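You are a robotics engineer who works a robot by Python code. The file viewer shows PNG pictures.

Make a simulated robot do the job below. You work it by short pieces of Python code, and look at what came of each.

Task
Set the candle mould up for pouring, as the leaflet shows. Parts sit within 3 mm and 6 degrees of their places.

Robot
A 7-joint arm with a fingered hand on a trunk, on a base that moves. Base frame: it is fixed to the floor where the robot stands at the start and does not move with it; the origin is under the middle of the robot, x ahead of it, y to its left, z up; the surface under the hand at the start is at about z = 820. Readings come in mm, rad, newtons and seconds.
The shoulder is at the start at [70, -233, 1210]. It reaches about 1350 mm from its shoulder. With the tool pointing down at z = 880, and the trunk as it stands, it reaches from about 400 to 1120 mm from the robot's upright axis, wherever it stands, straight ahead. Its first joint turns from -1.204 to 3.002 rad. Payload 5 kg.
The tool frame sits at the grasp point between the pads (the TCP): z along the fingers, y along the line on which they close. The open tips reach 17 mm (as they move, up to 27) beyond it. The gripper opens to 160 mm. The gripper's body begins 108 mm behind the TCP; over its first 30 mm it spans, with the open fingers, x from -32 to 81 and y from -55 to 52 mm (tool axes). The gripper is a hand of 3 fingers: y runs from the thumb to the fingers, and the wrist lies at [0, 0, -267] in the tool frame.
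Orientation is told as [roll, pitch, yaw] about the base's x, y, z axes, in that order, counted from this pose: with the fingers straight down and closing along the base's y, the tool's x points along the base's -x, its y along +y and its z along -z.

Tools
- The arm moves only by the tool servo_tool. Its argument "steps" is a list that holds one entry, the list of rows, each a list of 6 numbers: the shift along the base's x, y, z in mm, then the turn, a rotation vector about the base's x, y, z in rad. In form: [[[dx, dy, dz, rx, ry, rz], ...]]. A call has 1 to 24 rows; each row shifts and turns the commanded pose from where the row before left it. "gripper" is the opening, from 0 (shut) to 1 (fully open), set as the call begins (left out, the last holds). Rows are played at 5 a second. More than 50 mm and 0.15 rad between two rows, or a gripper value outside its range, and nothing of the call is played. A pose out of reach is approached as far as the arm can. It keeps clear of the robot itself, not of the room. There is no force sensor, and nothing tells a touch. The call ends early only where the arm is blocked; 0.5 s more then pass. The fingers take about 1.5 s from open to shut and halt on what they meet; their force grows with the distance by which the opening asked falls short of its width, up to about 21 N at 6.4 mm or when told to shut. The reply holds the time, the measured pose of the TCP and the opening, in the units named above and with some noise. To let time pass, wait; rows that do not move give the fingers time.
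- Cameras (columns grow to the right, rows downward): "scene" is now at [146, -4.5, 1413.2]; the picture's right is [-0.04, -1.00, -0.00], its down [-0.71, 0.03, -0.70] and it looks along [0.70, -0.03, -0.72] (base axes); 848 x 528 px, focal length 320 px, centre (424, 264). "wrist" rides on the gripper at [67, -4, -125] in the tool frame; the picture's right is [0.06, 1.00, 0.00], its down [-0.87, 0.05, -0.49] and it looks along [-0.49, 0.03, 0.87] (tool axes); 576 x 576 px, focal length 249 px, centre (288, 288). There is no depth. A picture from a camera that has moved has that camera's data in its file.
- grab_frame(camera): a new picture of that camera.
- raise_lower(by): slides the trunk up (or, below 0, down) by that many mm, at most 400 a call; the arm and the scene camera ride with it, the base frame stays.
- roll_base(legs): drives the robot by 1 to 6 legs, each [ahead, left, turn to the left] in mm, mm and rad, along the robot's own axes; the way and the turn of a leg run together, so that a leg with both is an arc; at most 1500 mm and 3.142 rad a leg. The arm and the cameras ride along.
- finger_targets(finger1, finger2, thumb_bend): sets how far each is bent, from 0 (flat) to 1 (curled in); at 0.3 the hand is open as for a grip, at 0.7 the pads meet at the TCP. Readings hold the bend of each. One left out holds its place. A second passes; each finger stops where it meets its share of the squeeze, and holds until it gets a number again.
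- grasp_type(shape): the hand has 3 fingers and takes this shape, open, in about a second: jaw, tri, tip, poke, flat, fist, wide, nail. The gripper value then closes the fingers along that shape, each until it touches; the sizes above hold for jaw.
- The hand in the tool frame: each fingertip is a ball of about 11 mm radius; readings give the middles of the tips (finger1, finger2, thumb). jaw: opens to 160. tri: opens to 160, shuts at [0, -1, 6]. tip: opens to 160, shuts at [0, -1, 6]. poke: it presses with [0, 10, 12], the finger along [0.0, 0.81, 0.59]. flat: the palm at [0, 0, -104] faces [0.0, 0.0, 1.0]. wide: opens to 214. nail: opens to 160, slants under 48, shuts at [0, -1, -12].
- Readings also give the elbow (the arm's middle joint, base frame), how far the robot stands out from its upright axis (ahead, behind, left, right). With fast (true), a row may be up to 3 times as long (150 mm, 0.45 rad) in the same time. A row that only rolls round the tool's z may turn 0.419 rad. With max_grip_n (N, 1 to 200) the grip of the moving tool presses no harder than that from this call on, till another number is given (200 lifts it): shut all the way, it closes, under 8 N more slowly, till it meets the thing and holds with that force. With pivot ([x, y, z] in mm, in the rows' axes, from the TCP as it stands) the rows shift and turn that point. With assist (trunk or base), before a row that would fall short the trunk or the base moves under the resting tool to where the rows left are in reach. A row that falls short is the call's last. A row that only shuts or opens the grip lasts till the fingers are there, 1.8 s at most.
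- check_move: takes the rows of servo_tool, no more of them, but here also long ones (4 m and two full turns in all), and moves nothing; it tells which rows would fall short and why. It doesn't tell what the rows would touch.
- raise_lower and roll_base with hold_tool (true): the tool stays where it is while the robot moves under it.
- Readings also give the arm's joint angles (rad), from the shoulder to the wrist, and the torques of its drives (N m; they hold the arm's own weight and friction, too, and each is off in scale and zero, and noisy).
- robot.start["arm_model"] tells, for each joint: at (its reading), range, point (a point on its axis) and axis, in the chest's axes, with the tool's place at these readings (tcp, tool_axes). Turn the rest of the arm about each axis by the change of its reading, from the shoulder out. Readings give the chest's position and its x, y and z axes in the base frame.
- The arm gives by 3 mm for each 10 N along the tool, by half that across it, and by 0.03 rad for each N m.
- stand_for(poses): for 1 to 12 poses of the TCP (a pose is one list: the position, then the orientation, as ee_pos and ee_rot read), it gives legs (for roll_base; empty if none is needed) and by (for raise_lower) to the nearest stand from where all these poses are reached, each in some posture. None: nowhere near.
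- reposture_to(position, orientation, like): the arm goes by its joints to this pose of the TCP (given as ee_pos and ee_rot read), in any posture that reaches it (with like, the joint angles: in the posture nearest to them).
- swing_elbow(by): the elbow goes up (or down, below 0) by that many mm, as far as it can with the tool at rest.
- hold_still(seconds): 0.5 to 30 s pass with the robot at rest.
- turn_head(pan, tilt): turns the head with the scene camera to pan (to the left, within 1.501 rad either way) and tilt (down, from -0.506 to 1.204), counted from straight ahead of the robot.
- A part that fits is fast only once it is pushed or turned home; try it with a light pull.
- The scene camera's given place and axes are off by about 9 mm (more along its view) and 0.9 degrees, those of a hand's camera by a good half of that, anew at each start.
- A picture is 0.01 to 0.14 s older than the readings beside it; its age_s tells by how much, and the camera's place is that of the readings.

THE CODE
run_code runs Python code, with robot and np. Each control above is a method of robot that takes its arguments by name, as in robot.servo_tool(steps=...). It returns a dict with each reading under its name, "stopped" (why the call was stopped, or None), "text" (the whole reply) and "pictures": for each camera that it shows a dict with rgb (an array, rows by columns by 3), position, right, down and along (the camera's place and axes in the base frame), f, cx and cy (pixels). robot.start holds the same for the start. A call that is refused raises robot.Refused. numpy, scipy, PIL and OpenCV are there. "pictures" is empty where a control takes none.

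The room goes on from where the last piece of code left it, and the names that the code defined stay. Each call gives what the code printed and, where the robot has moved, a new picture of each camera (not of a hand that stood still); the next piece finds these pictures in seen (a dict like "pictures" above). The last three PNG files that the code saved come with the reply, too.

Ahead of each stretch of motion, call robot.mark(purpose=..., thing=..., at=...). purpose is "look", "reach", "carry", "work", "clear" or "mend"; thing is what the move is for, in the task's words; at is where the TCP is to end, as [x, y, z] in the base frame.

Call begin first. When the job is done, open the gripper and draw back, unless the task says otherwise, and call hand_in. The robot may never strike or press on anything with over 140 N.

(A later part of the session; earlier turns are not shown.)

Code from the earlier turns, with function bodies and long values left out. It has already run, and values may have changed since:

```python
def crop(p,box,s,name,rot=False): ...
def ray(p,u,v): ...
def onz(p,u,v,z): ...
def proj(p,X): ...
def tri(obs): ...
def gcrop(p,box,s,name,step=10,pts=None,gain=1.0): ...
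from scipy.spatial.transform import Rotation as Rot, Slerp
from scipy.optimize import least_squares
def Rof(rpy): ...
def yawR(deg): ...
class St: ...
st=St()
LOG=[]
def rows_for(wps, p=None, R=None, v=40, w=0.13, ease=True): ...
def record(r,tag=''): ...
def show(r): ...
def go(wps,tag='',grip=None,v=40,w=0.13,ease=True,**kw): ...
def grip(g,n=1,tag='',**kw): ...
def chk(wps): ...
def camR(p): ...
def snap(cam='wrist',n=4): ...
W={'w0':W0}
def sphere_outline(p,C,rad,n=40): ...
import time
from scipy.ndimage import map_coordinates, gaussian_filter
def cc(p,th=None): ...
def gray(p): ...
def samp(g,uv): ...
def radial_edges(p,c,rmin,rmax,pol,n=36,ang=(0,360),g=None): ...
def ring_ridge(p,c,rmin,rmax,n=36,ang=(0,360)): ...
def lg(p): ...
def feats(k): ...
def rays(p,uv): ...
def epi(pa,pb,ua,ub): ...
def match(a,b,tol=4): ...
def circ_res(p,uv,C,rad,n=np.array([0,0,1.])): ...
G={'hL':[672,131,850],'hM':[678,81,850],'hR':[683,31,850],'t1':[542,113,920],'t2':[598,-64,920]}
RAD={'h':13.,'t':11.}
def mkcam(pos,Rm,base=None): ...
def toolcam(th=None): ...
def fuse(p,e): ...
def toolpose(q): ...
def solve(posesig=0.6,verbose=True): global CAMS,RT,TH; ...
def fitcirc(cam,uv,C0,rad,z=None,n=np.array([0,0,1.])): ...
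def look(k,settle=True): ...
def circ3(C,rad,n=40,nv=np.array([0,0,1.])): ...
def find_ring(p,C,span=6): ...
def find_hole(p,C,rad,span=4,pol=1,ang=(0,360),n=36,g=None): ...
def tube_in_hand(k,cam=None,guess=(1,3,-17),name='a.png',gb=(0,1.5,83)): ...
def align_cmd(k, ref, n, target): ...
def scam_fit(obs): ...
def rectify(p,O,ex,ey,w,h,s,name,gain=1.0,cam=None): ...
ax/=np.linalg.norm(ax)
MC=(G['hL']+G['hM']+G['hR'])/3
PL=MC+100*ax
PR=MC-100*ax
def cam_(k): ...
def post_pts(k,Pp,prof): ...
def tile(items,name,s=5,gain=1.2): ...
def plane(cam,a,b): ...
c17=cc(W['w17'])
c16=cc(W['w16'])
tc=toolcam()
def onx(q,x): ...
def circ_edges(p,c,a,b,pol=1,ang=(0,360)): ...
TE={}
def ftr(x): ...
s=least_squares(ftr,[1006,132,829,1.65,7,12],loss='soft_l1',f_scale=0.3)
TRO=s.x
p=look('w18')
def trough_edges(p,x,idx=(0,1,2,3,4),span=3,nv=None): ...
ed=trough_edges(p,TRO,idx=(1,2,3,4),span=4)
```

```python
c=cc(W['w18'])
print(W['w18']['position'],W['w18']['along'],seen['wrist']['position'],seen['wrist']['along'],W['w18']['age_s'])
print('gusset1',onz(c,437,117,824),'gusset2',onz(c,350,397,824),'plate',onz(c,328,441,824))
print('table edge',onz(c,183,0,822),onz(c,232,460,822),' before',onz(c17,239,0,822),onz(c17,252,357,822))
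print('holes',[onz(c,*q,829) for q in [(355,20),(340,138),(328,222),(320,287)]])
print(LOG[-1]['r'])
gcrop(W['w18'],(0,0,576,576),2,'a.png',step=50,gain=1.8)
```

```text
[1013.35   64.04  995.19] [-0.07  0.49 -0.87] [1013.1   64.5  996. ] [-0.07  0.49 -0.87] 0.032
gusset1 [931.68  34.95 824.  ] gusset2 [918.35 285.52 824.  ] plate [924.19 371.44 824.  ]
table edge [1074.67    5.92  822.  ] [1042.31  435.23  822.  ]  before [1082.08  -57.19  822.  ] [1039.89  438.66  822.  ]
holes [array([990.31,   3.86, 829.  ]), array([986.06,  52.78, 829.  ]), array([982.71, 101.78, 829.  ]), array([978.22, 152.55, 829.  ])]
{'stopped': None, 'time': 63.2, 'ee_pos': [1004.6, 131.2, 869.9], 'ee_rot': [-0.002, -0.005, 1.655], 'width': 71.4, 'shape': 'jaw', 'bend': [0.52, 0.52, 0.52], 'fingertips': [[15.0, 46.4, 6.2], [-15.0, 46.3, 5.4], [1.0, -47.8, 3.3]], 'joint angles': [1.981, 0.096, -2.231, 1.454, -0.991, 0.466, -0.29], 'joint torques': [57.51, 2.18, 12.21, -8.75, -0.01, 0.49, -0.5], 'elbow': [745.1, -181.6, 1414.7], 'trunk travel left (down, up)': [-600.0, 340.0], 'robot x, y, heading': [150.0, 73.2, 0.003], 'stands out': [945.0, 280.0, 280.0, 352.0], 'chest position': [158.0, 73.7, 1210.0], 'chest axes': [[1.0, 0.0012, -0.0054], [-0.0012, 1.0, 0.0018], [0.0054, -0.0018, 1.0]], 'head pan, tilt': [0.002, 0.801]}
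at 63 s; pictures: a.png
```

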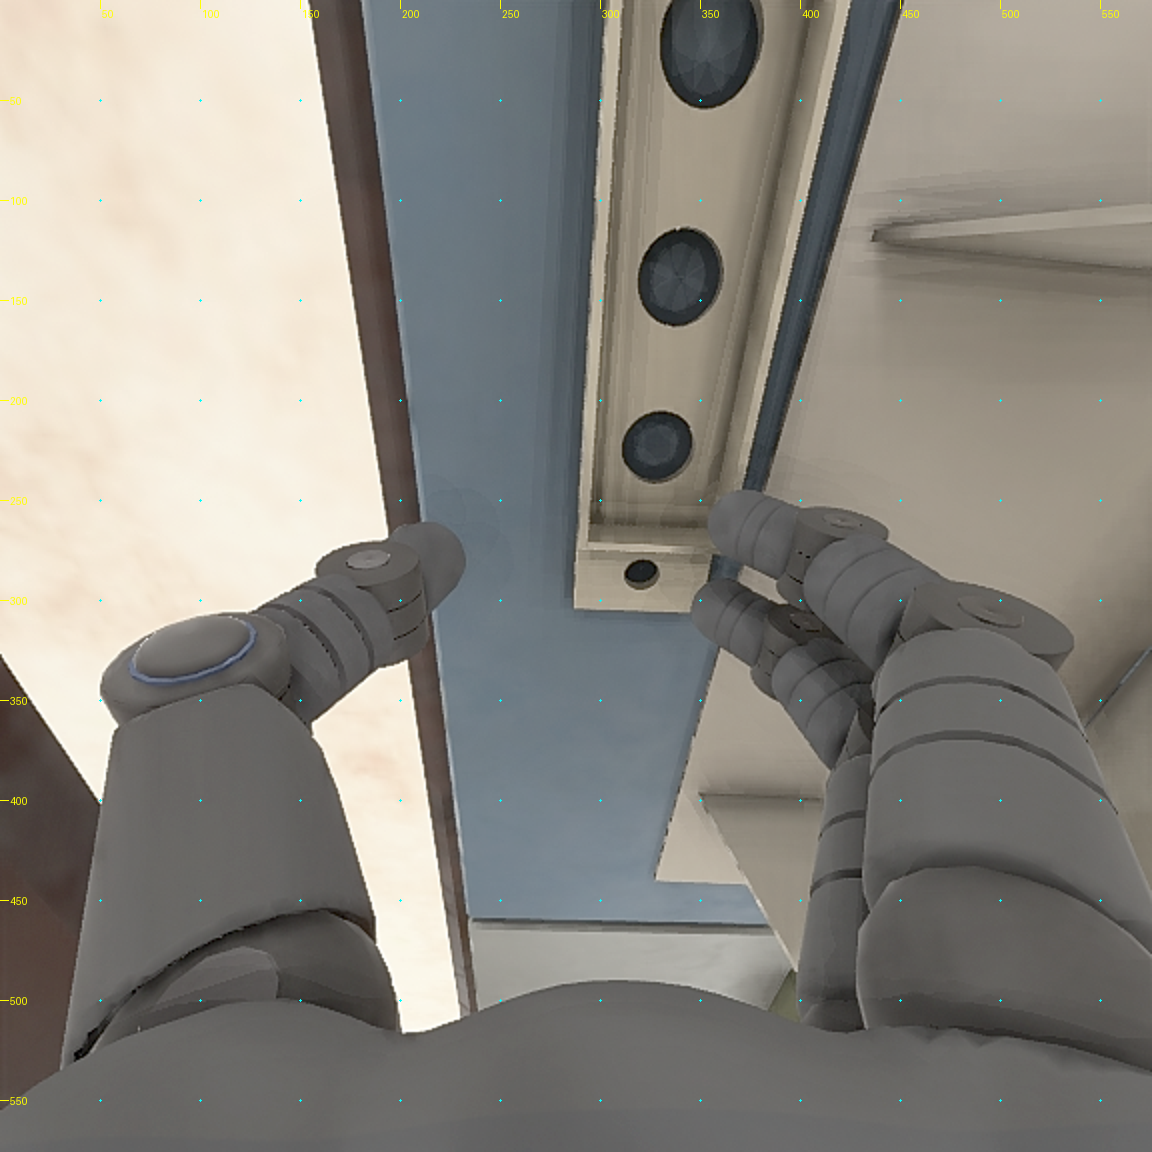

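```python
TRO2=TRO.copy();TRO2[:2]=[986.2,52.8]
def fit_trough(k,x0,idx,span=4):
    p=W[k]
    for sp in (span,2):
        ed=trough_edges(p,x0,idx=idx,span=sp)
        def f(y):
            a=np.array([np.cos(y[3]),np.sin(y[3]),0]);return np.concatenate([circ_res(cc(p),uv,y[:3]+a*(i-2)*50,y[4] if i in(0,4) else y[5]) for i,uv in ed.items()]+[(y[4:]-TRO[4:])*1])
        s=least_squares(f,x0,loss='soft_l1',f_scale=0.3);x0=s.x
    print(s.x,np.degrees(s.x[3]),np.median(np.abs(s.fun)));return s.x,ed
TRO2,ed=fit_trough('w18',TRO2,(1,2,3,4))
time.sleep(0.5);pp=snap(n=1);print('still?',np.abs(pp['rgb'].astype(float)-W['w18']['rgb'])[:300,280:420].mean())
gcrop(W['w18'],(260,0,460,320),3,'a.png',step=20,pts=np.concatenate(list(ed.values())),gain=1.3)
# gusset 1 sloping edge: lies in the vertical plane through its foot, normal along the leaflet
for q in [(360,129),(450,124),(568,119)]:
    d=ray(c17,*q);nn=np.array([-0.052,0.9986,0]);t=((np.array([931,34.7,824])-c17['position'])@nn)/(d@nn);print(c17['position']+t*d)
for q in [(437,117),(500,112),(575,107)]:
    d=ray(c,*q);t=((np.array([931,34.7,824])-c['position'])@nn)/(d@nn);print(c['position']+t*d)
gcrop(W['w17'],(340,20,576,220),4,'b.png',step=20,gain=1.3)
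```

```text
[985.66  53.52 828.46   1.65   6.93  12.55] 94.78264522376834 0.10968074544346001
still? 4.258023809523809
[931.02  34.7  826.78]
[894.12  32.78 957.07]
[ 868.91   31.47 1026.01]
[930.82  34.69 822.24]
[919.39  34.1  857.11]
[909.07  33.56 882.22]
at 63 s; pictures: a.png, b.png
```

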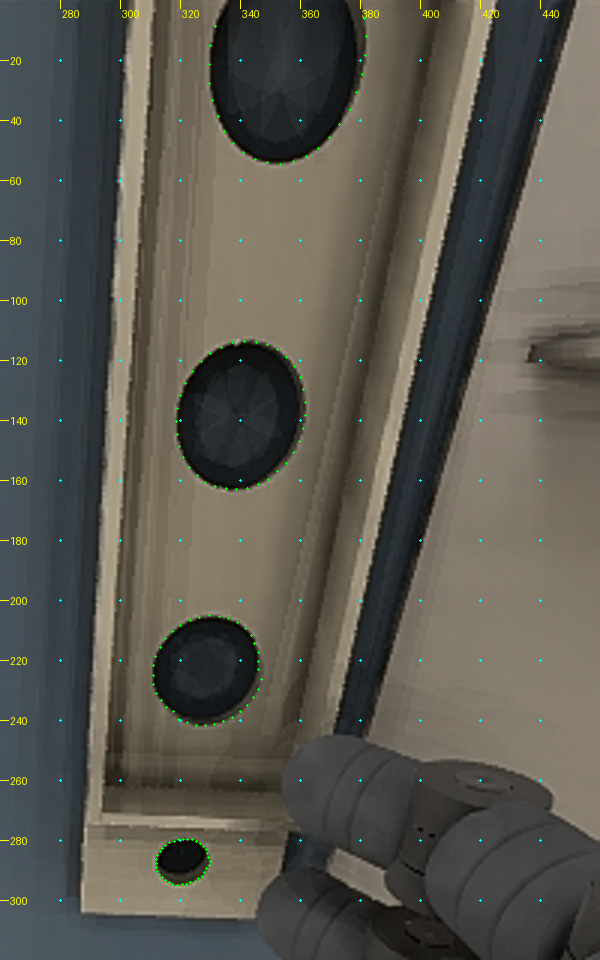

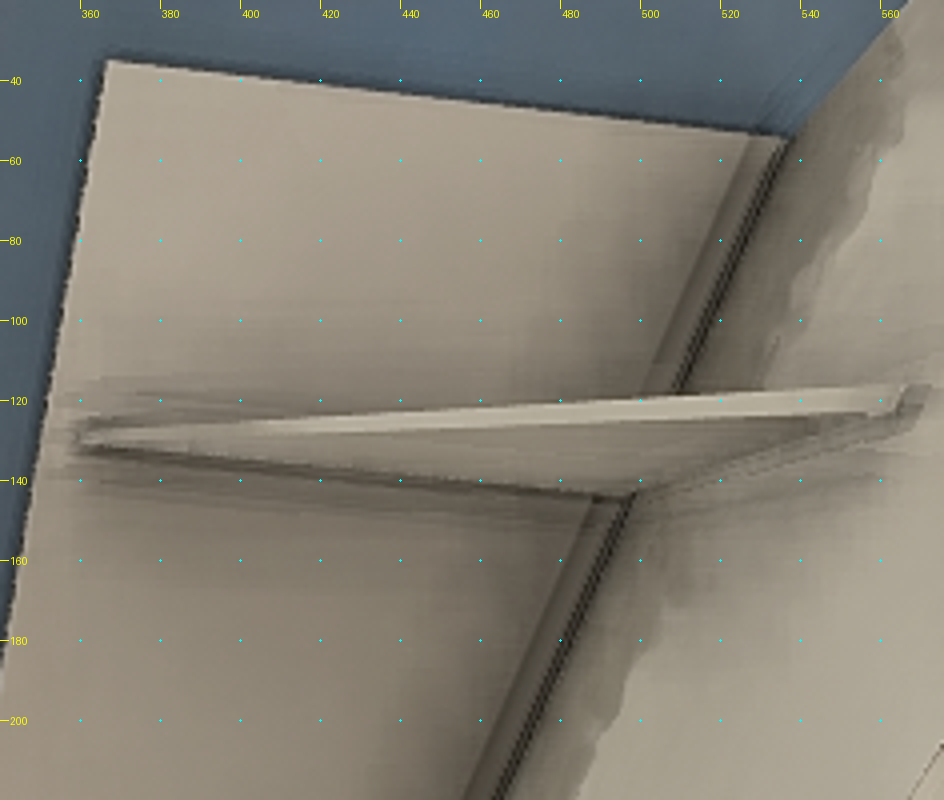

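```python
a=np.array([np.cos(TRO2[3]),np.sin(TRO2[3]),0]);nx=np.array([a[1],-a[0],0])
gp=TRO2[:3]+a*18+nx*0.7
robot.mark(purpose="reach",thing="pouring trough",at=[float(gp[0]),float(gp[1]),842])
err=toolpose(W['w18'])[0]-st.p
r=go([([gp[0]-err[0],gp[1]-err[1],868],None)],'shift4',grip=0.405,v=30)
p=look('w19')
TRO3,ed=fit_trough('w19',TRO2,(1,2,3,4))
pt,Rt=toolpose(p);print(Rt.T@(TRO3[:3]-pt))
```

```text
t 64.4 pos [985.4, 71.3, 867.1] rot [-0.003, -0.005, 1.655] w 64.5 stopped None | cmd [986.52  67.85 868.  ] err [-1.12  3.45 -0.9 ]
   q [2.0, 0.201, -2.239, 1.569, -0.988, 0.414, -0.3] tq [55.57, 0.27, 12.35, -7.38, 0.08, 0.49, -0.78] tips [[15.5, 43.5, 6.4], [-15.3, 41.6, 5.9], [-0.3, -44.4, 4.4]] elbow [737.5, -238.4, 1422.8] chest z 1210.0
w19 tool [985.35  71.92 867.25] rpy [-0.14 -0.36 94.86] err [-1.17  4.07 -0.75] w 64.5
[986.33  53.41 828.33   1.66   6.54  12.39] 94.88879135804085 0.2026873221017138
[18.77  0.69 38.8 ]
at 65 s; pictures: scene, wrist
```

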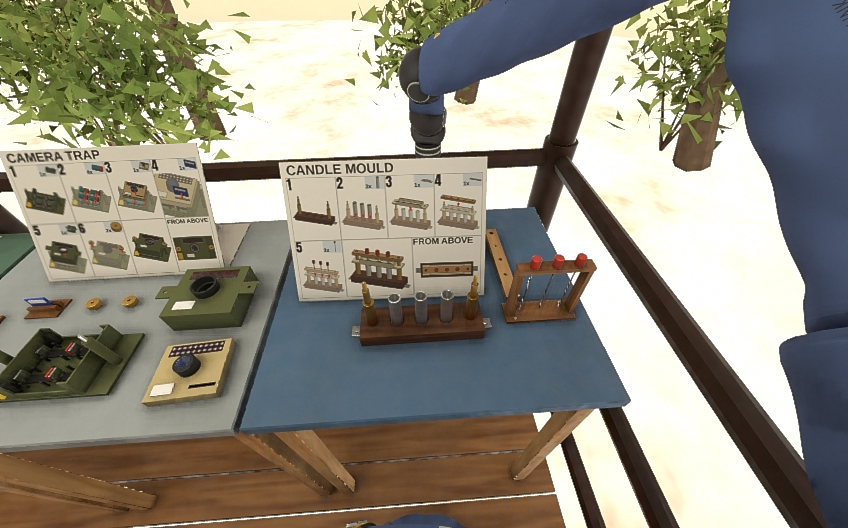

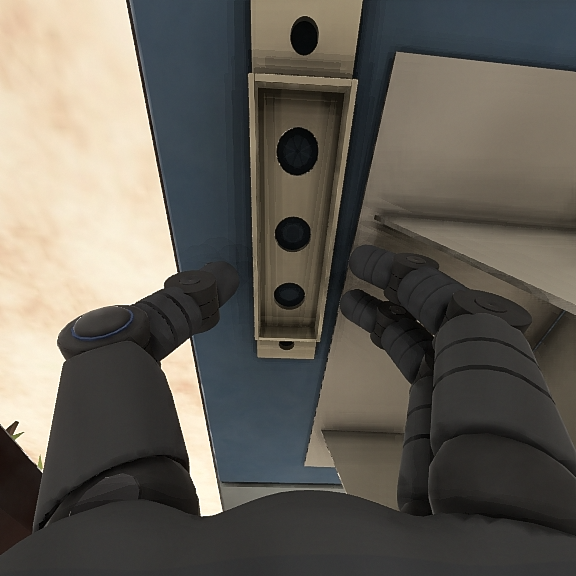

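```python
r=go([(st.p+[0,0,-24],None)],'down5',v=14)
r=grip(0.0,max_grip_n=21)
p=look('w20')
gcrop(p,(180,0,440,400),3,'a.png',step=20,gain=1.5)
```

```text
t 65.9 pos [985.8, 71.0, 845.3] rot [-0.002, -0.005, 1.655] w 64.5 stopped None | cmd [986.52  67.85 844.  ] err [-0.72  3.15  1.3 ]
   q [1.944, 0.215, -2.197, 1.557, -1.026, 0.367, -0.325] tq [57.07, -0.24, 13.13, -6.84, 0.16, 0.35, -0.64] tips [[15.5, 43.5, 6.4], [-15.3, 41.6, 5.9], [-0.3, -44.4, 4.4]] elbow [750.0, -246.2, 1392.7] chest z 1209.9
t 68.1 pos [987.1, 71.5, 844.8] rot [-0.002, -0.005, 1.655] w 45.8 stopped None | cmd [986.52  67.85 844.  ] err [0.58 3.65 0.8 ]
   q [1.943, 0.213, -2.197, 1.553, -1.026, 0.367, -0.325] tq [58.08, 0.68, 14.13, -6.95, -0.07, 0.35, -0.55] tips [[15.0, 33.2, 5.7], [-15.2, 32.1, 6.0], [0.1, -33.0, 4.5]] elbow [750.0, -246.2, 1392.7] chest z 1209.9
w20 tool [986.21  72.06 844.78] rpy [-0.15 -0.3  94.79] err [-0.31  4.21  0.78] w 45.8
at 69 s; pictures: scene, wrist, a.png
```

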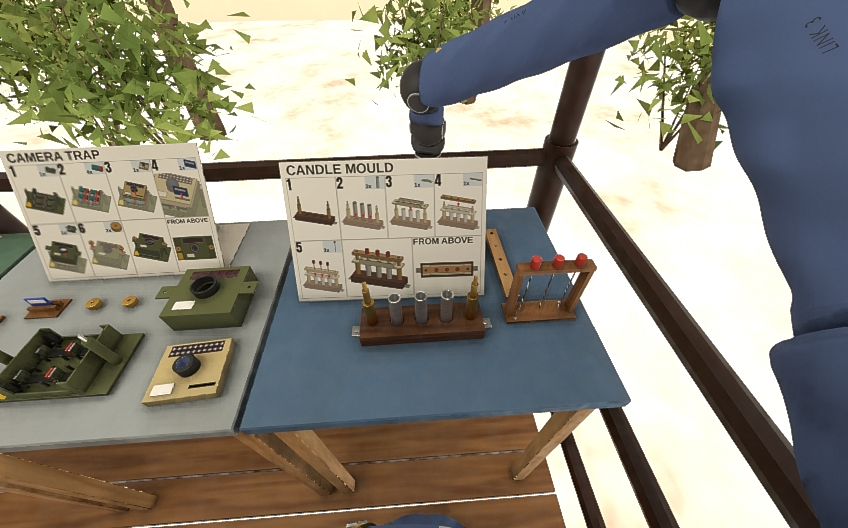

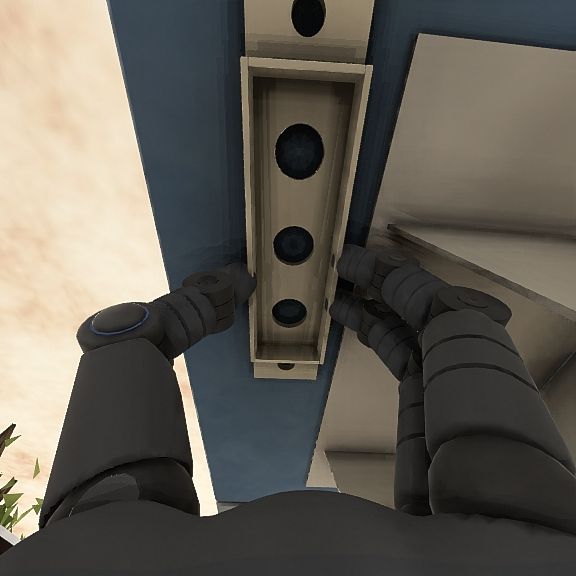

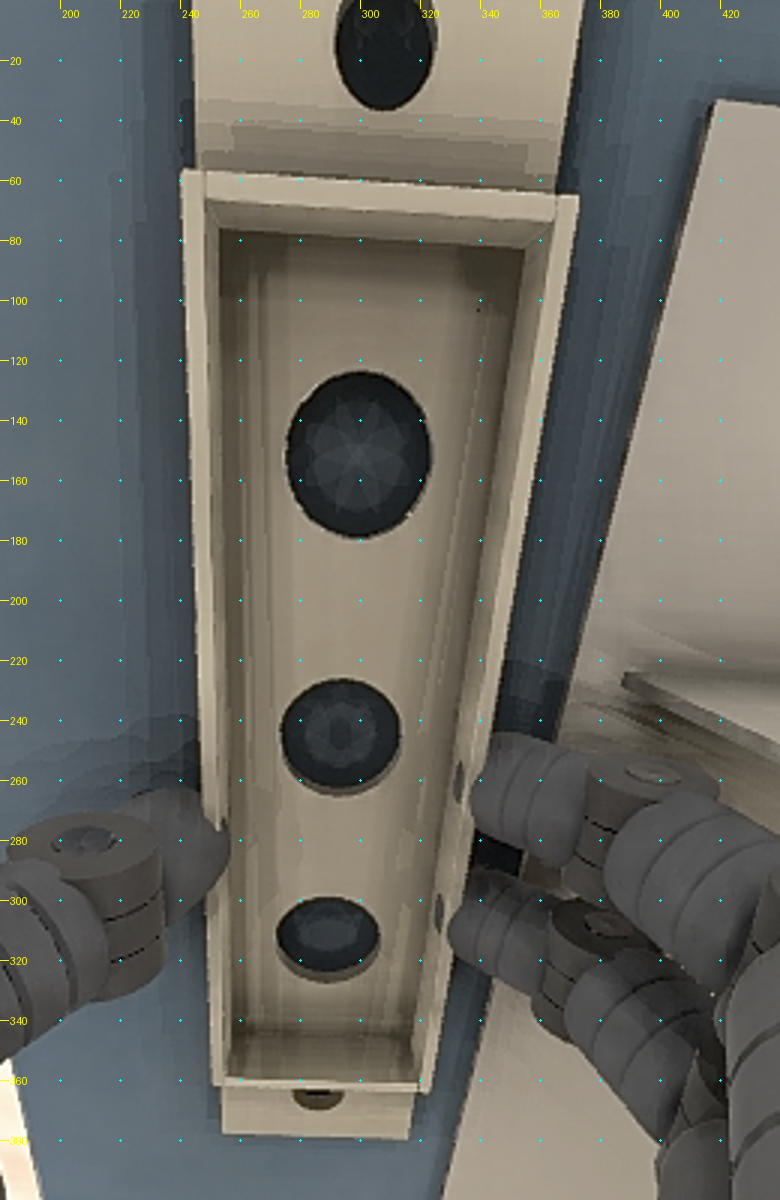

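```python
c=cc(W['w20']);pt,Rt=toolpose(W['w20'])
TRO4,ed=fit_trough('w20',TRO3,(1,2,3));print(Rt.T@(TRO4[:3]-pt))
a=np.array([np.cos(TRO4[3]),np.sin(TRO4[3]),0]);nx=np.array([a[1],-a[0],0])
def onplane(c,q,P0,nn):
    d=ray(c,*q);return c['position']+d*((P0-c['position'])@nn)/(d@nn)
zr=843
for q in [(240.5,56.5),(248.5,57),(364.5,65),(372.5,65.5)]: print((onz(c,*q,zr)-TRO4[:3])@nx)
gcrop(W['w20'],(310,235,360,325),12,'a.png',step=5,gain=1.5)
for q in [(333,260),(326.3,304),(335.3,260),(328.3,304)]: print(q,onplane(c,q,TRO4[:3]-23.2*nx,nx))
```

```text
[987.31  53.26 828.94   1.65   6.72  12.46] 94.62040344266893 0.14732102141751355
[18.9   0.52 15.73]
26.16378358131791
23.052309635397858
-22.742401754625728
-25.945477717753974
(333, 260) [963.86  55.39 837.38]
(326.3, 304) [961.36  86.36 837.25]
(335.3, 260) [964.06  52.88 843.18]
(328.3, 304) [961.66  82.67 842.84]
at 69 s; pictures: a.png
```

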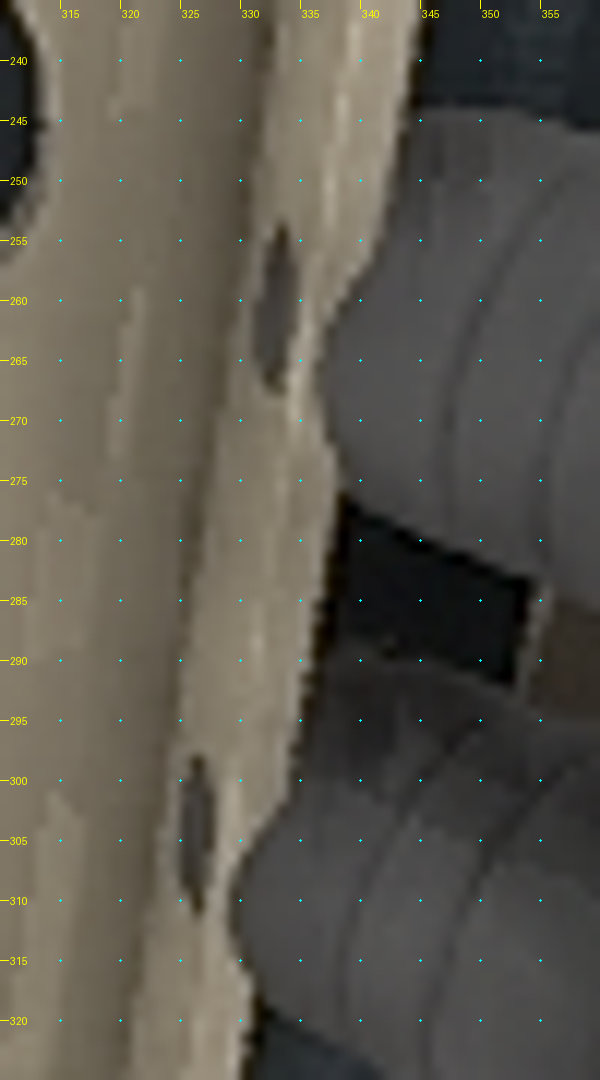

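```python
robot.mark(purpose="carry",thing="pouring trough",at=[669,101,943])
r=go([(st.p+[2,0,15],None),((998,70,900),None)],'lift5',v=18)
p=look('w21')
d=np.abs(W['w21']['rgb'].astype(float)-W['w20']['rgb'])
tile([('w20',(220,0,400,400),None),('w21',(220,0,400,400),None)],'a.png',s=3,gain=1.4)
```

```text
t 70.0 pos [996.5, 72.4, 902.0] rot [-0.002, -0.002, 1.665] w 45.8 stopped None | cmd [998.  70. 900.] err [-1.5  2.4  2. ]
   q [2.002, 0.211, -2.175, 1.529, -1.075, 0.433, -0.361] tq [57.69, -0.43, 13.44, -9.16, 0.01, 0.38, -0.7] tips [[15.0, 33.2, 5.7], [-15.2, 32.1, 6.0], [0.1, -33.0, 4.5]] elbow [734.7, -244.0, 1425.1] chest z 1209.9
w21 tool [996.32  73.72 901.7 ] rpy [-0.14 -0.15 95.3 ] err [-1.68  3.72  1.7 ] w 45.8
at 71 s; pictures: scene, wrist, a.png
```

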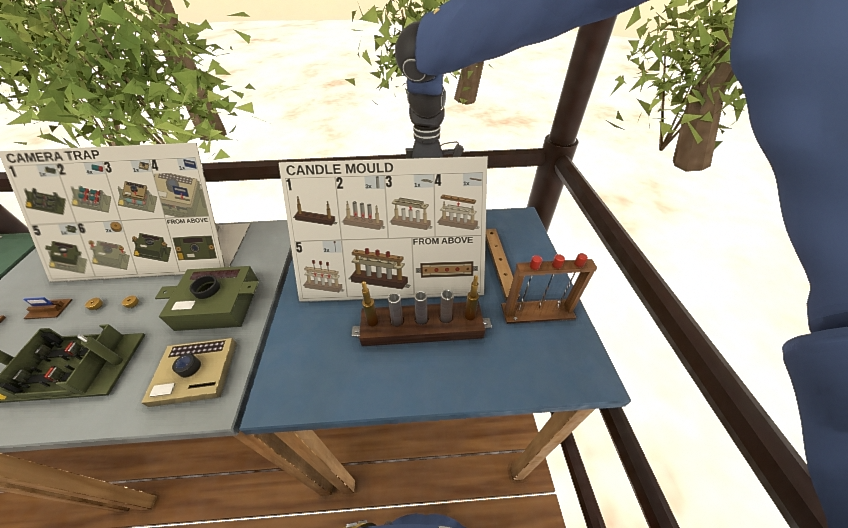

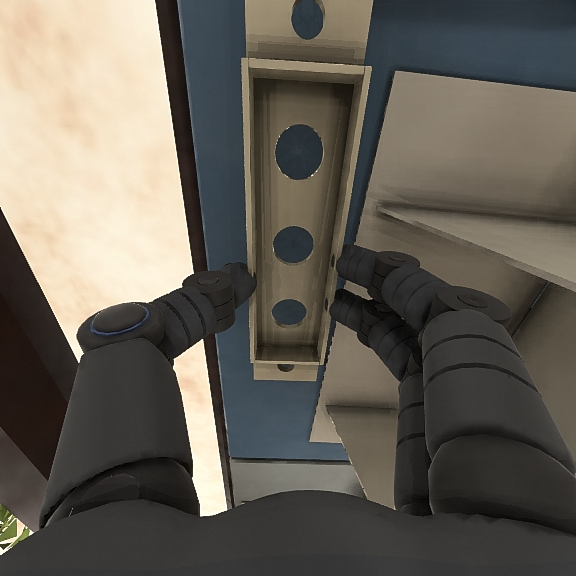

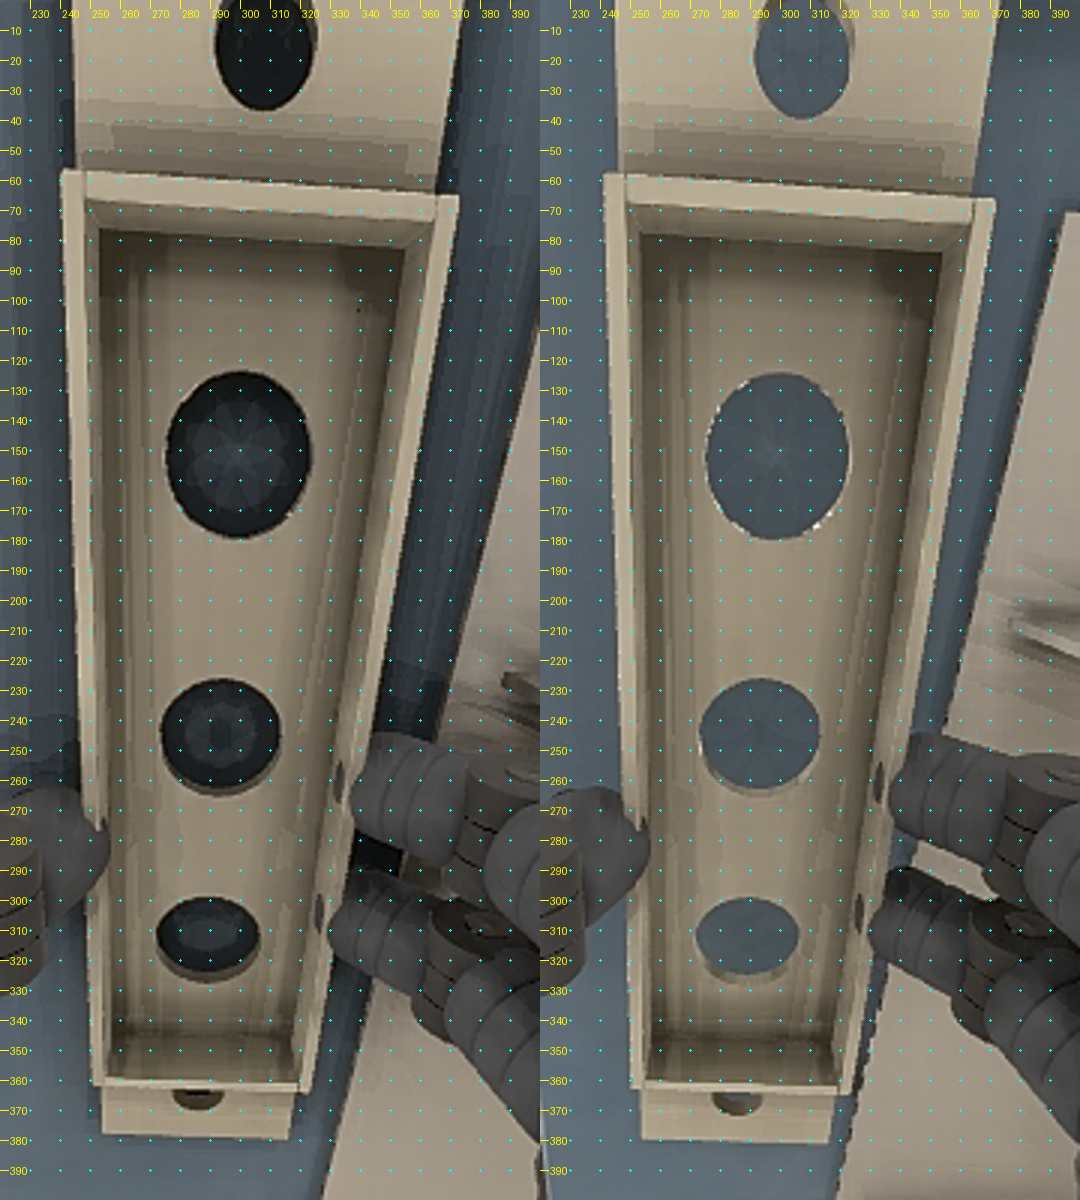

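```python
Y=yawR(94.8)
r=go([((1000,71,1000),Y),((1000,73,1100),Y),((975,76,1138),Y),((830,88,1138),Y),((740,95,1100),Y),((682,98,1045),Y),((670.5,98,1014),Y)],'carry4',v=36)
p=look('w22')
gcrop(p,(200,0,420,420),3,'a.png',step=20,gain=1.3)
```

```text
t 74.5 pos [672.0, 101.5, 1014.5] rot [-0.004, -0.003, 1.653] w 45.6 stopped None | cmd [ 670.5   98.  1014. ] err [1.5 3.5 0.5]
   q [2.201, 0.333, -1.861, 2.264, -1.133, 0.401, 0.281] tq [41.61, 0.55, 13.6, -8.46, 0.1, 0.52, -0.67] tips [[15.0, 33.2, 5.7], [-14.8, 32.7, 5.8], [0.1, -33.0, 4.5]] elbow [669.0, -307.1, 1517.7] chest z 1209.5
w22 tool [ 671.83  102.4  1014.94] rpy [-0.2  -0.17 94.75] err [1.33 4.4  0.94] w 45.6
at 75 s; pictures: scene, wrist, a.png
```

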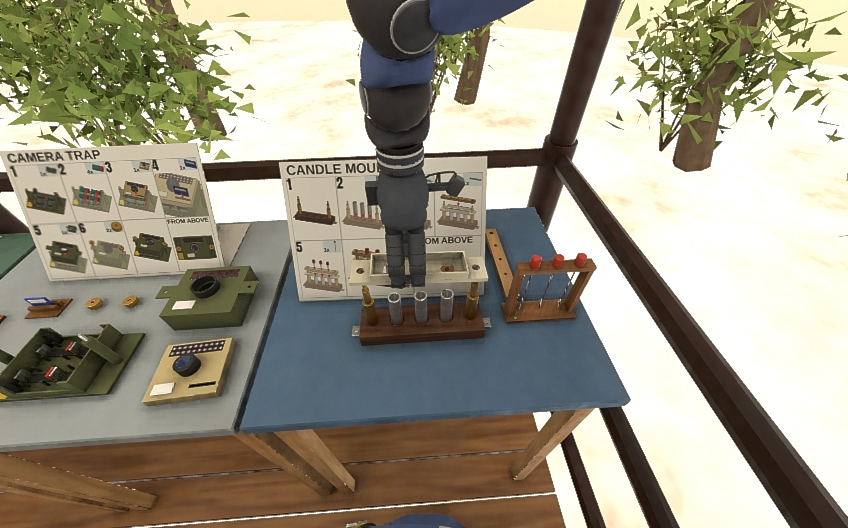

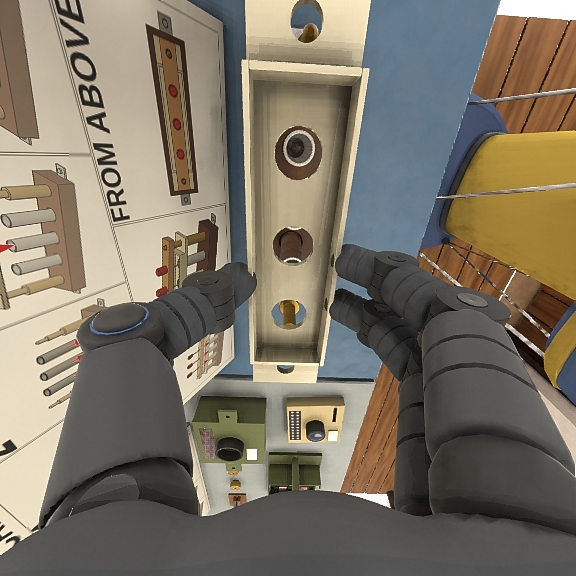

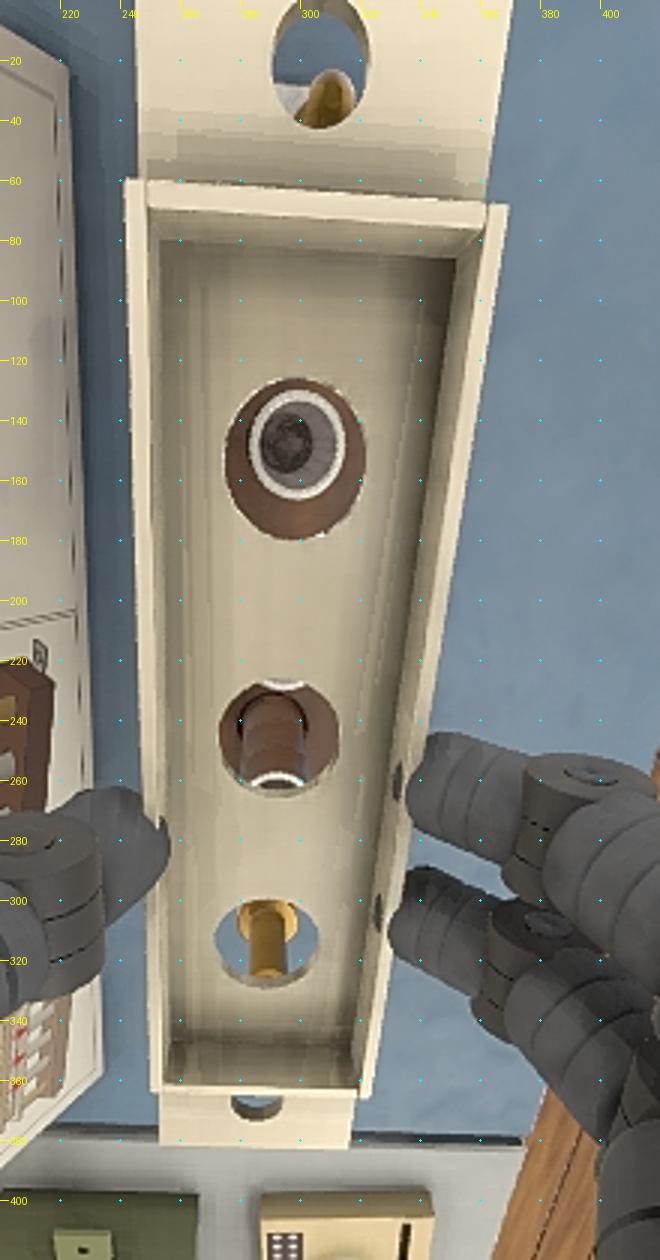

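```python
def seg(A,B,n): 
    A=np.array(A,float);B=np.array(B,float);t=np.linspace(0,1,n)[:,None];return A+(B-A)*t,np.tile((B-A)/np.linalg.norm(B-A),(n,1))
def arc(C,r_,n,a0=0,a1=360):
    t=np.radians(np.linspace(a0,a1,n,endpoint=(a1-a0<360)));return np.array(C,float)+r_*np.stack([np.cos(t),np.sin(t),0*t],1),np.stack([-np.sin(t),np.cos(t),0*t],1)
def edge_search(p,cam,X,T,span):
    q=proj(cam,X);t=proj(cam,X+0.1*T)-q;nn=np.stack([t[:,1],-t[:,0]],1);nn/=np.linalg.norm(nn,axis=1)[:,None]
    rs=np.arange(-span,span+0.01,0.1);uv=q[:,None,:]+rs[None,:,None]*nn[:,None,:]
    v=np.stack([samp(p['rgb'][...,k].astype(float),uv) for k in range(3)],-1)
    gr=np.linalg.norm(np.gradient(gaussian_filter(v,(0,5,0)),axis=1),axis=2)
    i=gr.argmax(1);ok=(i>0)&(i<len(rs)-1)&(q[:,0]>3)&(q[:,1]>3)&(q[:,0]<2*p['cx']-3)&(q[:,1]<2*p['cy']-3)&(gr.max(1)>0.5)
    return q+rs[i][:,None]*nn,nn,ok
def fit_rigid(views,model,c0,Rm0,par0=(),spans=(4,2.5,1.5),free=np.ones(6),parsig=None):
    # views: list of (pic,cam); model(par)->list of (X,T) in object frame
    c0=np.array(c0,float);par=np.array(par0,float);Rm=Rm0.copy();c=c0.copy()
    for sp in spans:
        obs=[]
        m=model(par);X=np.concatenate([a for a,b in m]);T=np.concatenate([b for a,b in m])
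        for p,cam in views: obs.append(edge_search(p,cam,c+X@Rm.T,T@Rm.T,sp))
        def f(x):
            Rn=Rot.from_rotvec(x[3:6]*free[3:]).as_matrix()@Rm;X=np.concatenate([a for a,b in model(x[6:])]);Xw=c+x[:3]*free[:3]+X@Rn.T
            return np.concatenate([np.sum((proj(cam,Xw)-uv)*nn,1)[ok] for (p,cam),(uv,nn,ok) in zip(views,obs)]+[x[:6]*(1-free),(x[6:]-par0)*(0.05 if parsig is None else 0.3/np.array(parsig))])
        s=least_squares(f,np.r_[np.zeros(6),par],loss='cauchy',f_scale=0.4,x_scale='jac')
        c=c+s.x[:3]*free[:3];Rm=Rot.from_rotvec(s.x[3:6]*free[3:]).as_matrix()@Rm;par=s.x[6:]
    X=np.concatenate([a for a,b in model(par)])
    print('c',c,'rpy',np.degrees(Rot.from_matrix(Rm).as_euler('xyz')),'par',par,'res',round(float(np.median(np.abs(s.fun))),3),'n',len(s.fun))
    return c,Rm,par,c+X@Rm.T
def trough_model(par):
    L,Wd,H,LP,r1,r2=par
    m=[seg((-L+2,s_*Wd,H),(0,s_*Wd,H),20) for s_ in(1,-1)]+[seg((50,s_*Wd,H),(L-2,s_*Wd,H),6) for s_ in(1,-1)]
    m+=[seg((-L,-Wd+2,H),(-L,Wd-2,H),10),seg((LP,-Wd+2,0),(LP,Wd-2,0),10)]
    m+=[seg((-107,s_*Wd,0),(-93,s_*Wd,0),8) for s_ in(1,-1)]+[seg((102,s_*Wd,0),(LP-1,s_*Wd,0),4) for s_ in(1,-1)]
    m+=[arc((-50,0,0),r1,30),arc((0,0,0),r1,16,80,280),arc((50,0,0),r1,14,90,270),arc((-100,0,0),r2,16,-110,110)]
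    return m
Rz=lambda a:Rot.from_rotvec([0,0,a]).as_matrix()
c_,R_,TP,X=fit_rigid([(W['w20'],cc(W['w20']))],trough_model,TRO4[:3],Rz(TRO4[3]),par0=(82,26,14,117,12.45,6.7),free=np.array([1,1,1,0,0,1.]))
pt,Rt=toolpose(W['w20']);ct=Rt.T@(c_-pt);Rtt=Rt.T@R_
c20,R20=c_,R_
def held(k,model,par,ct,Rtt,spans=(6,4,2.5,1.5),name=None,box=(200,0,420,420)):
    p=W[k];pt,Rt=toolpose(p);cam=cc(p)
    c_,R_,_,X=fit_rigid([(p,cam)],lambda q:model(par),pt+Rt@ct,Rt@Rtt,spans=spans)
    if name: gcrop(p,box,3,name,step=20,pts=proj(cam,X),gain=1.2)
    return c_,R_,Rt.T@(c_-pt),Rt.T@R_
_=held('w20',trough_model,TP,ct,Rtt)
c_,R_,ct,Rtt=held('w21',trough_model,TP,ct,Rtt)
c_,R_,ct,Rtt=held('w22',trough_model,TP,ct,Rtt,name='a.png');print(ct)
p=W['w22'];uv=find_ring(p,G['tR'],span=3);print('tR',fitcirc(cc(p),uv,G['tR'],RAD['t'],z=G['tR'][2])-np.r_[G['tR'],0])
print('holes',c_+R_@[-100,0,-7],c_+R_@[100,0,-7],'posts',PR,PL)
```

```text
c [987.33  53.23 828.73] rpy [ 0.    0.   94.63] par [ 81.97  26.08  15.45 117.19  12.41   7.02] res 0.103 n 179
c [987.32  53.22 828.72] rpy [ 0.15 -0.02 94.63] par [] res 0.102 n 173
c [997.58  55.03 885.23] rpy [ 0.06 -0.85 95.1 ] par [] res 0.113 n 174
c [673.14  84.13 997.88] rpy [-0.4  -2.06 94.59] par [] res 0.112 n 175
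[18.37  0.26 17.01]
tR [ 0.13  0.25  0.   10.85]
holes [681.18 -15.23 987.28] [665.17 184.   994.48] posts [678.42 -17.8  849.97] [661.91 181.51 849.97]
at 75 s; pictures: a.png
```

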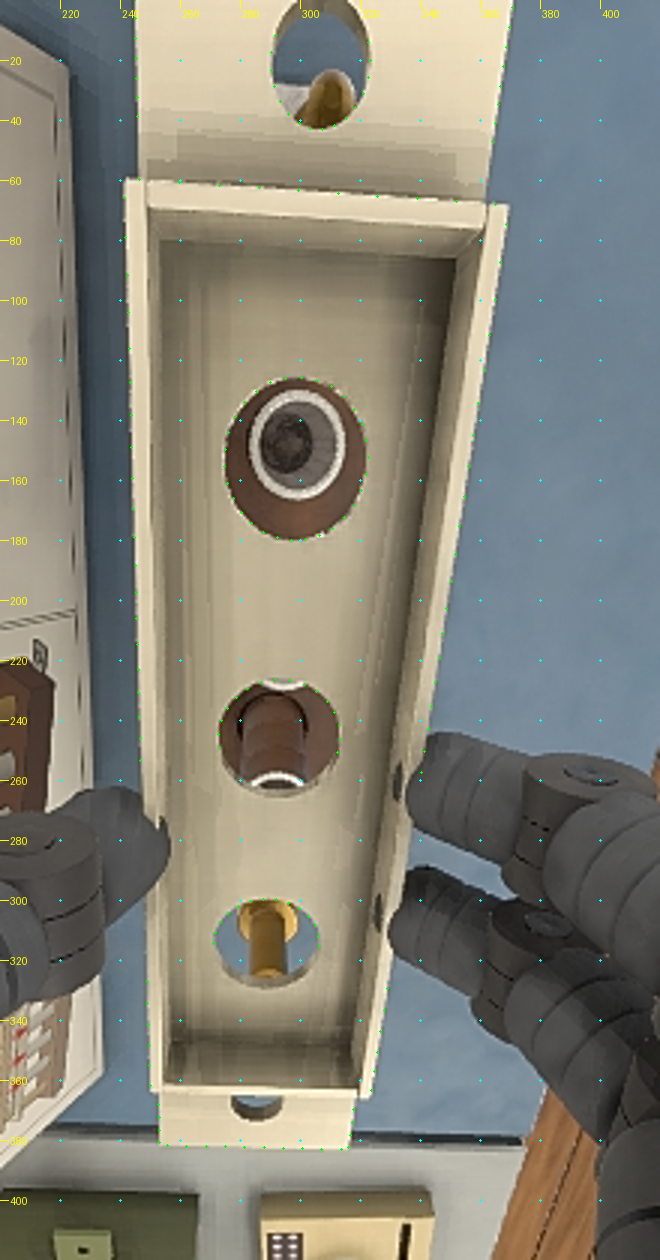

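```python
MA=np.arctan2(ax[1],ax[0]);RM=Rz(MA)
def pose_cmd(k,c_,R_,ctar,Rtar):
    pt,Rt=toolpose(W[k]);Q=Rtar@R_.T
    pn=np.array(ctar)+Q@(pt-c_);return st.p+(pn-pt),Q@st.R
pc,Rc=pose_cmd('w22',c_,R_,[MC[0],MC[1],991],RM)
r=go([(pc,Rc),(pc+[0,0,-24],None)],'tr_a',v=8)
p=look('w23')
c_,R_,ct,Rtt=held('w23',trough_model,TP,ct,Rtt,name='a.png',spans=(4,2.5,1.5));print(ct)
uv=find_ring(p,G['tR'],span=2.5);print('tR',fitcirc(cc(p),uv,G['tR'],RAD['t'],z=G['tR'][2])-np.r_[G['tR'],0])
print('holes-posts',c_+R_@[-100,0,-7]-PR*[1,1,0],c_+R_@[100,0,-7]-PL*[1,1,0])
```

```text
t 76.5 pos [666.0, 99.5, 983.7] rot [0.004, 0.035, 1.66] w 45.6 stopped None | cmd [667.55  96.33 982.45] err [-1.55  3.17  1.25]
   q [2.168, 0.295, -1.894, 2.269, -1.136, 0.361, 0.295] tq [42.43, 0.65, 12.98, -6.16, -0.02, 0.46, -0.59] tips [[15.0, 33.2, 5.7], [-14.8, 32.7, 5.8], [0.1, -33.0, 4.5]] elbow [682.3, -287.2, 1508.0] chest z 1211.0
w23 tool [666.52 100.28 983.74] rpy [ 0.21  1.97 95.1 ] err [-1.03  3.95  1.29] w 45.6
c [667.87  81.39 967.34] rpy [ 0.09 -0.02 94.93] par [] res 0.113 n 175
[18.36  0.27 17.05]
tR [ 0.16  0.25  0.   10.83]
holes-posts [ -1.97  -0.44 960.3 ] [ -2.65  -0.49 960.37]
at 77 s; pictures: scene, wrist, a.png
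```

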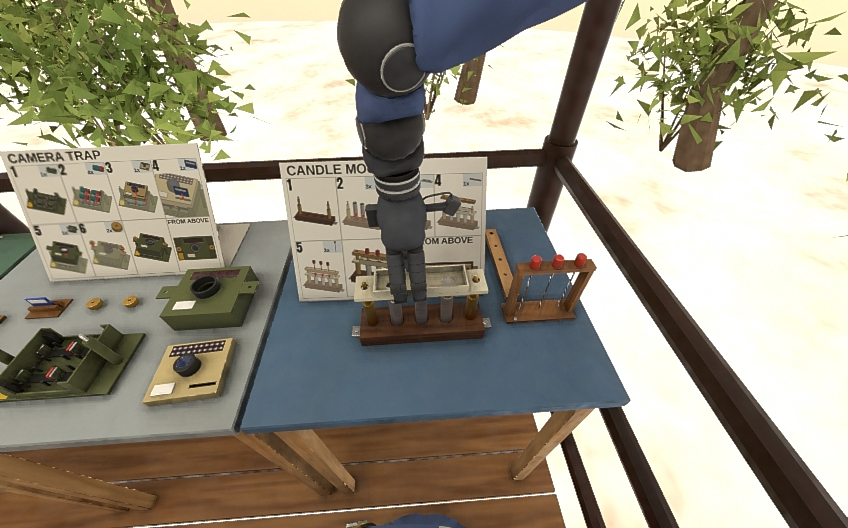

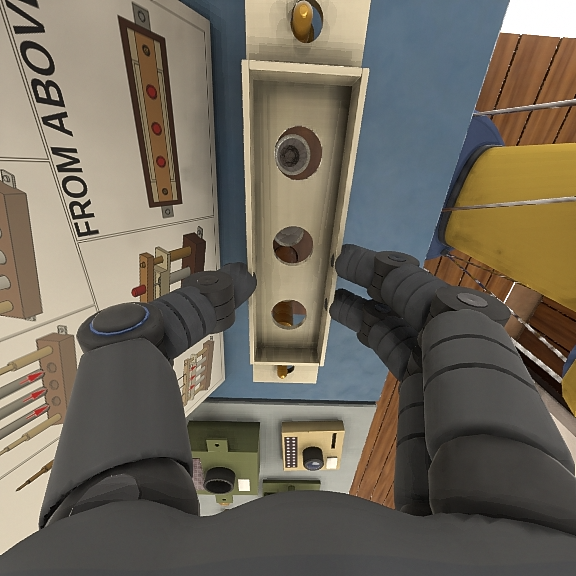

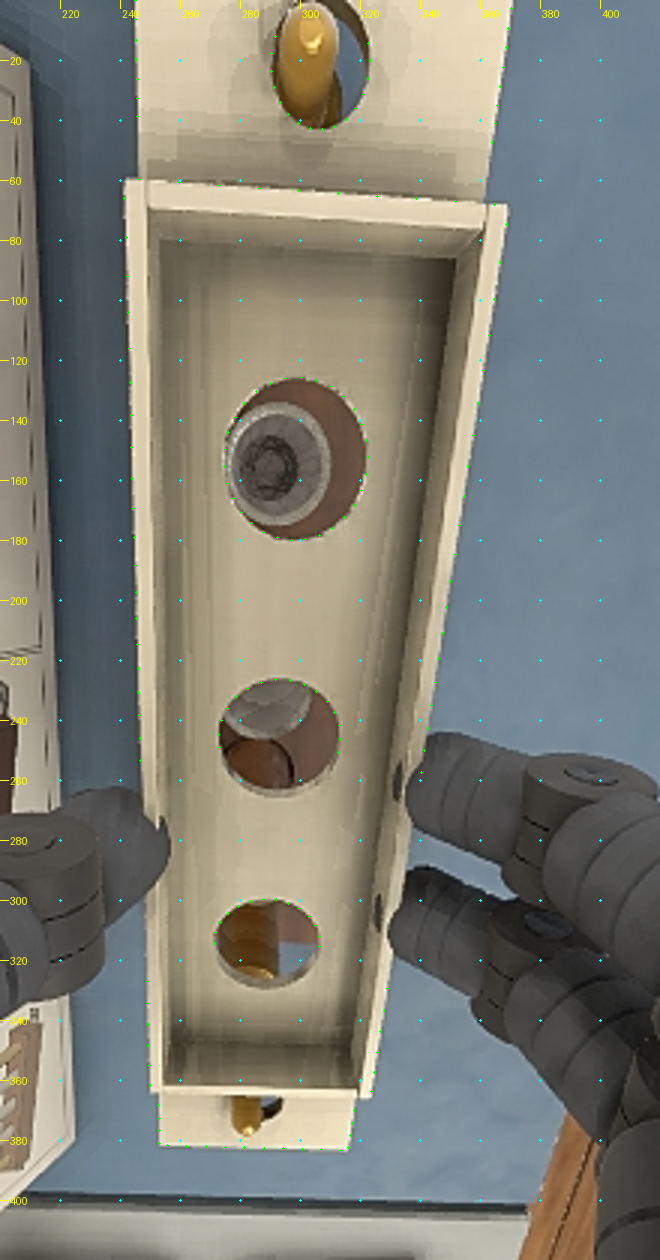

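```python
pc,Rc=pose_cmd('w23',c_,R_,[MC[0],MC[1],964.5],RM)
r=go([(pc,Rc)],'tr_b',v=8)
p=look('w24')
c_,R_,ct,Rtt=held('w24',trough_model,TP,ct,Rtt,name='a.png',spans=(4,2.5,1.5));print(ct)
uv=find_ring(p,G['tR'],span=2.5);print('tR',fitcirc(cc(p),uv,G['tR'],RAD['t'],z=G['tR'][2])-np.r_[G['tR'],0])
print('holes-posts',c_+R_@[-100,0,-7]-PR*[1,1,0],c_+R_@[100,0,-7]-PL*[1,1,0])
```

```text
t 77.6 pos [668.5, 97.9, 980.1] rot [0.004, 0.035, 1.658] w 45.6 stopped None | cmd [669.88  96.81 979.61] err [-1.38  1.09  0.49]
   q [2.164, 0.293, -1.899, 2.264, -1.136, 0.356, 0.288] tq [43.35, 1.15, 13.33, -6.25, -0.09, 0.54, -0.49] tips [[15.0, 33.2, 5.7], [-14.8, 32.7, 5.8], [0.1, -33.0, 4.5]] elbow [683.0, -287.3, 1508.4] chest z 1211.0
w24 tool [668.27  99.52 981.42] rpy [ 0.23  2.   95.12] err [-1.61  2.71  1.81] w 45.6
c [669.63  80.61 964.98] rpy [ 0.11 -0.01 94.94] par [] res 0.108 n 175
[18.37  0.27 17.09]
tR [-0.77 -0.35  0.   10.95]
holes-posts [ -0.2   -1.22 957.97] [ -0.9   -1.28 958.  ]
at 78 s; pictures: scene, wrist, a.png
```

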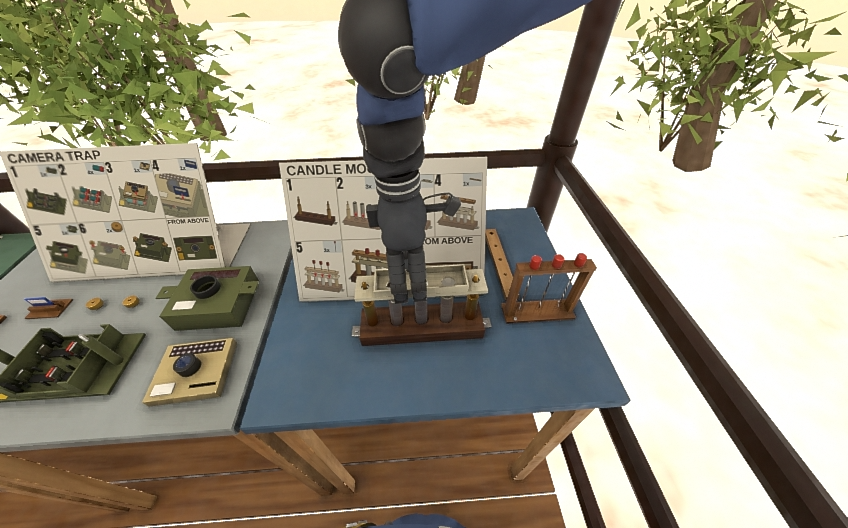

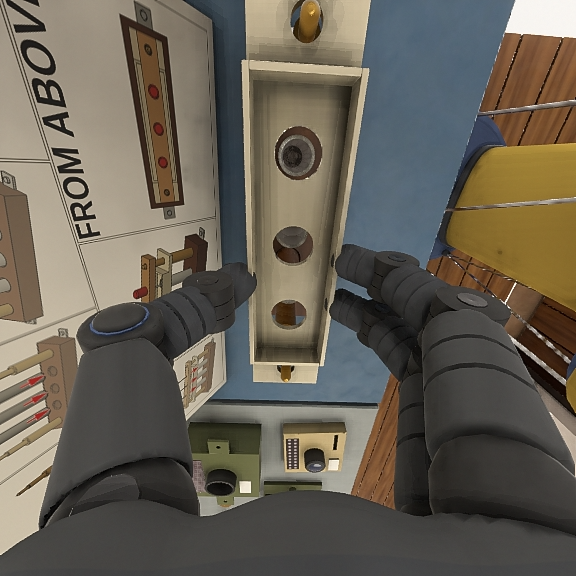

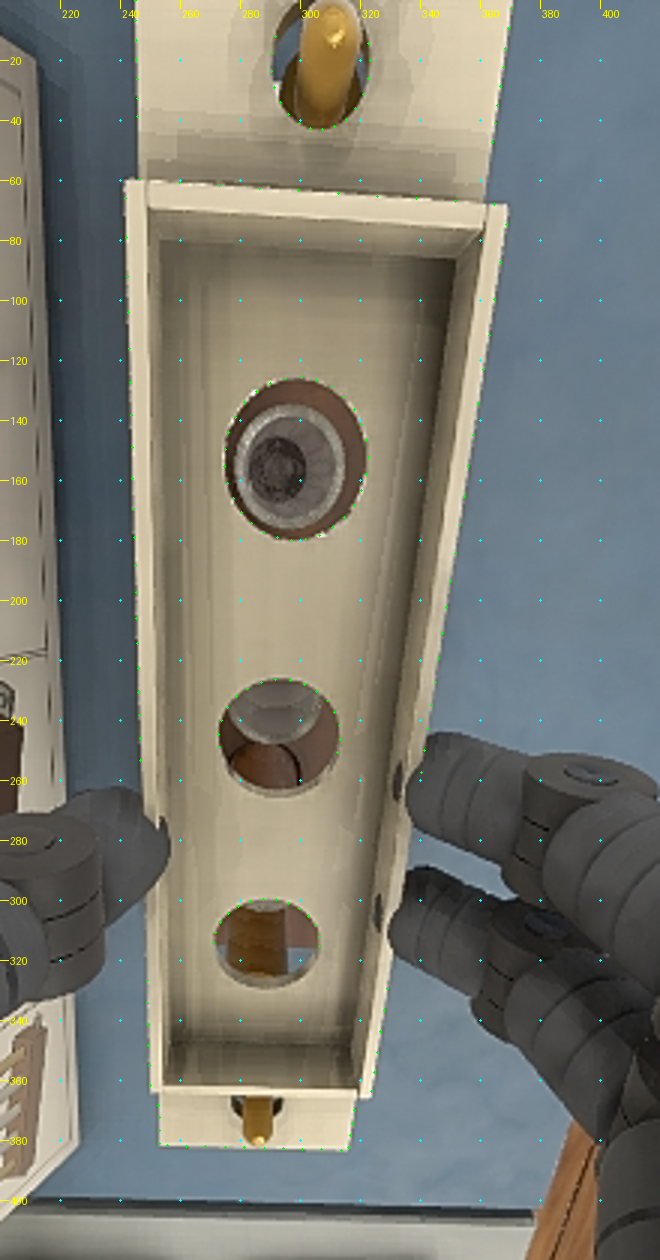

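```python
q=st.p+[-0.1,0.8,0]
r=go([(q+[0,0,-2],None),(q+[0,0,-26],None)],'tr_c',v=5)
p=look('w25')
c_,R_,ct,Rtt=held('w25',trough_model,TP,ct,Rtt,name='a.png',spans=(4,2.5,1.5));print(ct)
print('holes-posts',c_+R_@[-100,0,-7]-PR*[1,1,0],c_+R_@[100,0,-7]-PL*[1,1,0])
```

```text
t 79.8 pos [669.4, 99.9, 954.8] rot [0.004, 0.035, 1.658] w 45.6 stopped None | cmd [669.78  97.61 953.61] err [-0.38  2.29  1.19]
   q [2.131, 0.279, -1.923, 2.265, -1.124, 0.309, 0.295] tq [43.22, -0.03, 13.01, -6.22, -0.06, 0.33, -0.73] tips [[15.0, 33.2, 5.7], [-14.8, 32.7, 5.8], [0.1, -33.0, 4.5]] elbow [695.8, -277.1, 1494.3] chest z 1211.2
w25 tool [669.2  100.46 954.58] rpy [ 0.16  1.99 95.02] err [-0.58  2.86  0.97] w 45.6
c [670.48  81.62 938.01] rpy [ 0.01 -0.22 94.75] par [] res 0.136 n 176
[18.3   0.33 17.21]
holes-posts [  0.32  -0.21 930.63] [  0.28  -0.21 931.39]
at 80 s; pictures: scene, wrist, a.png
```

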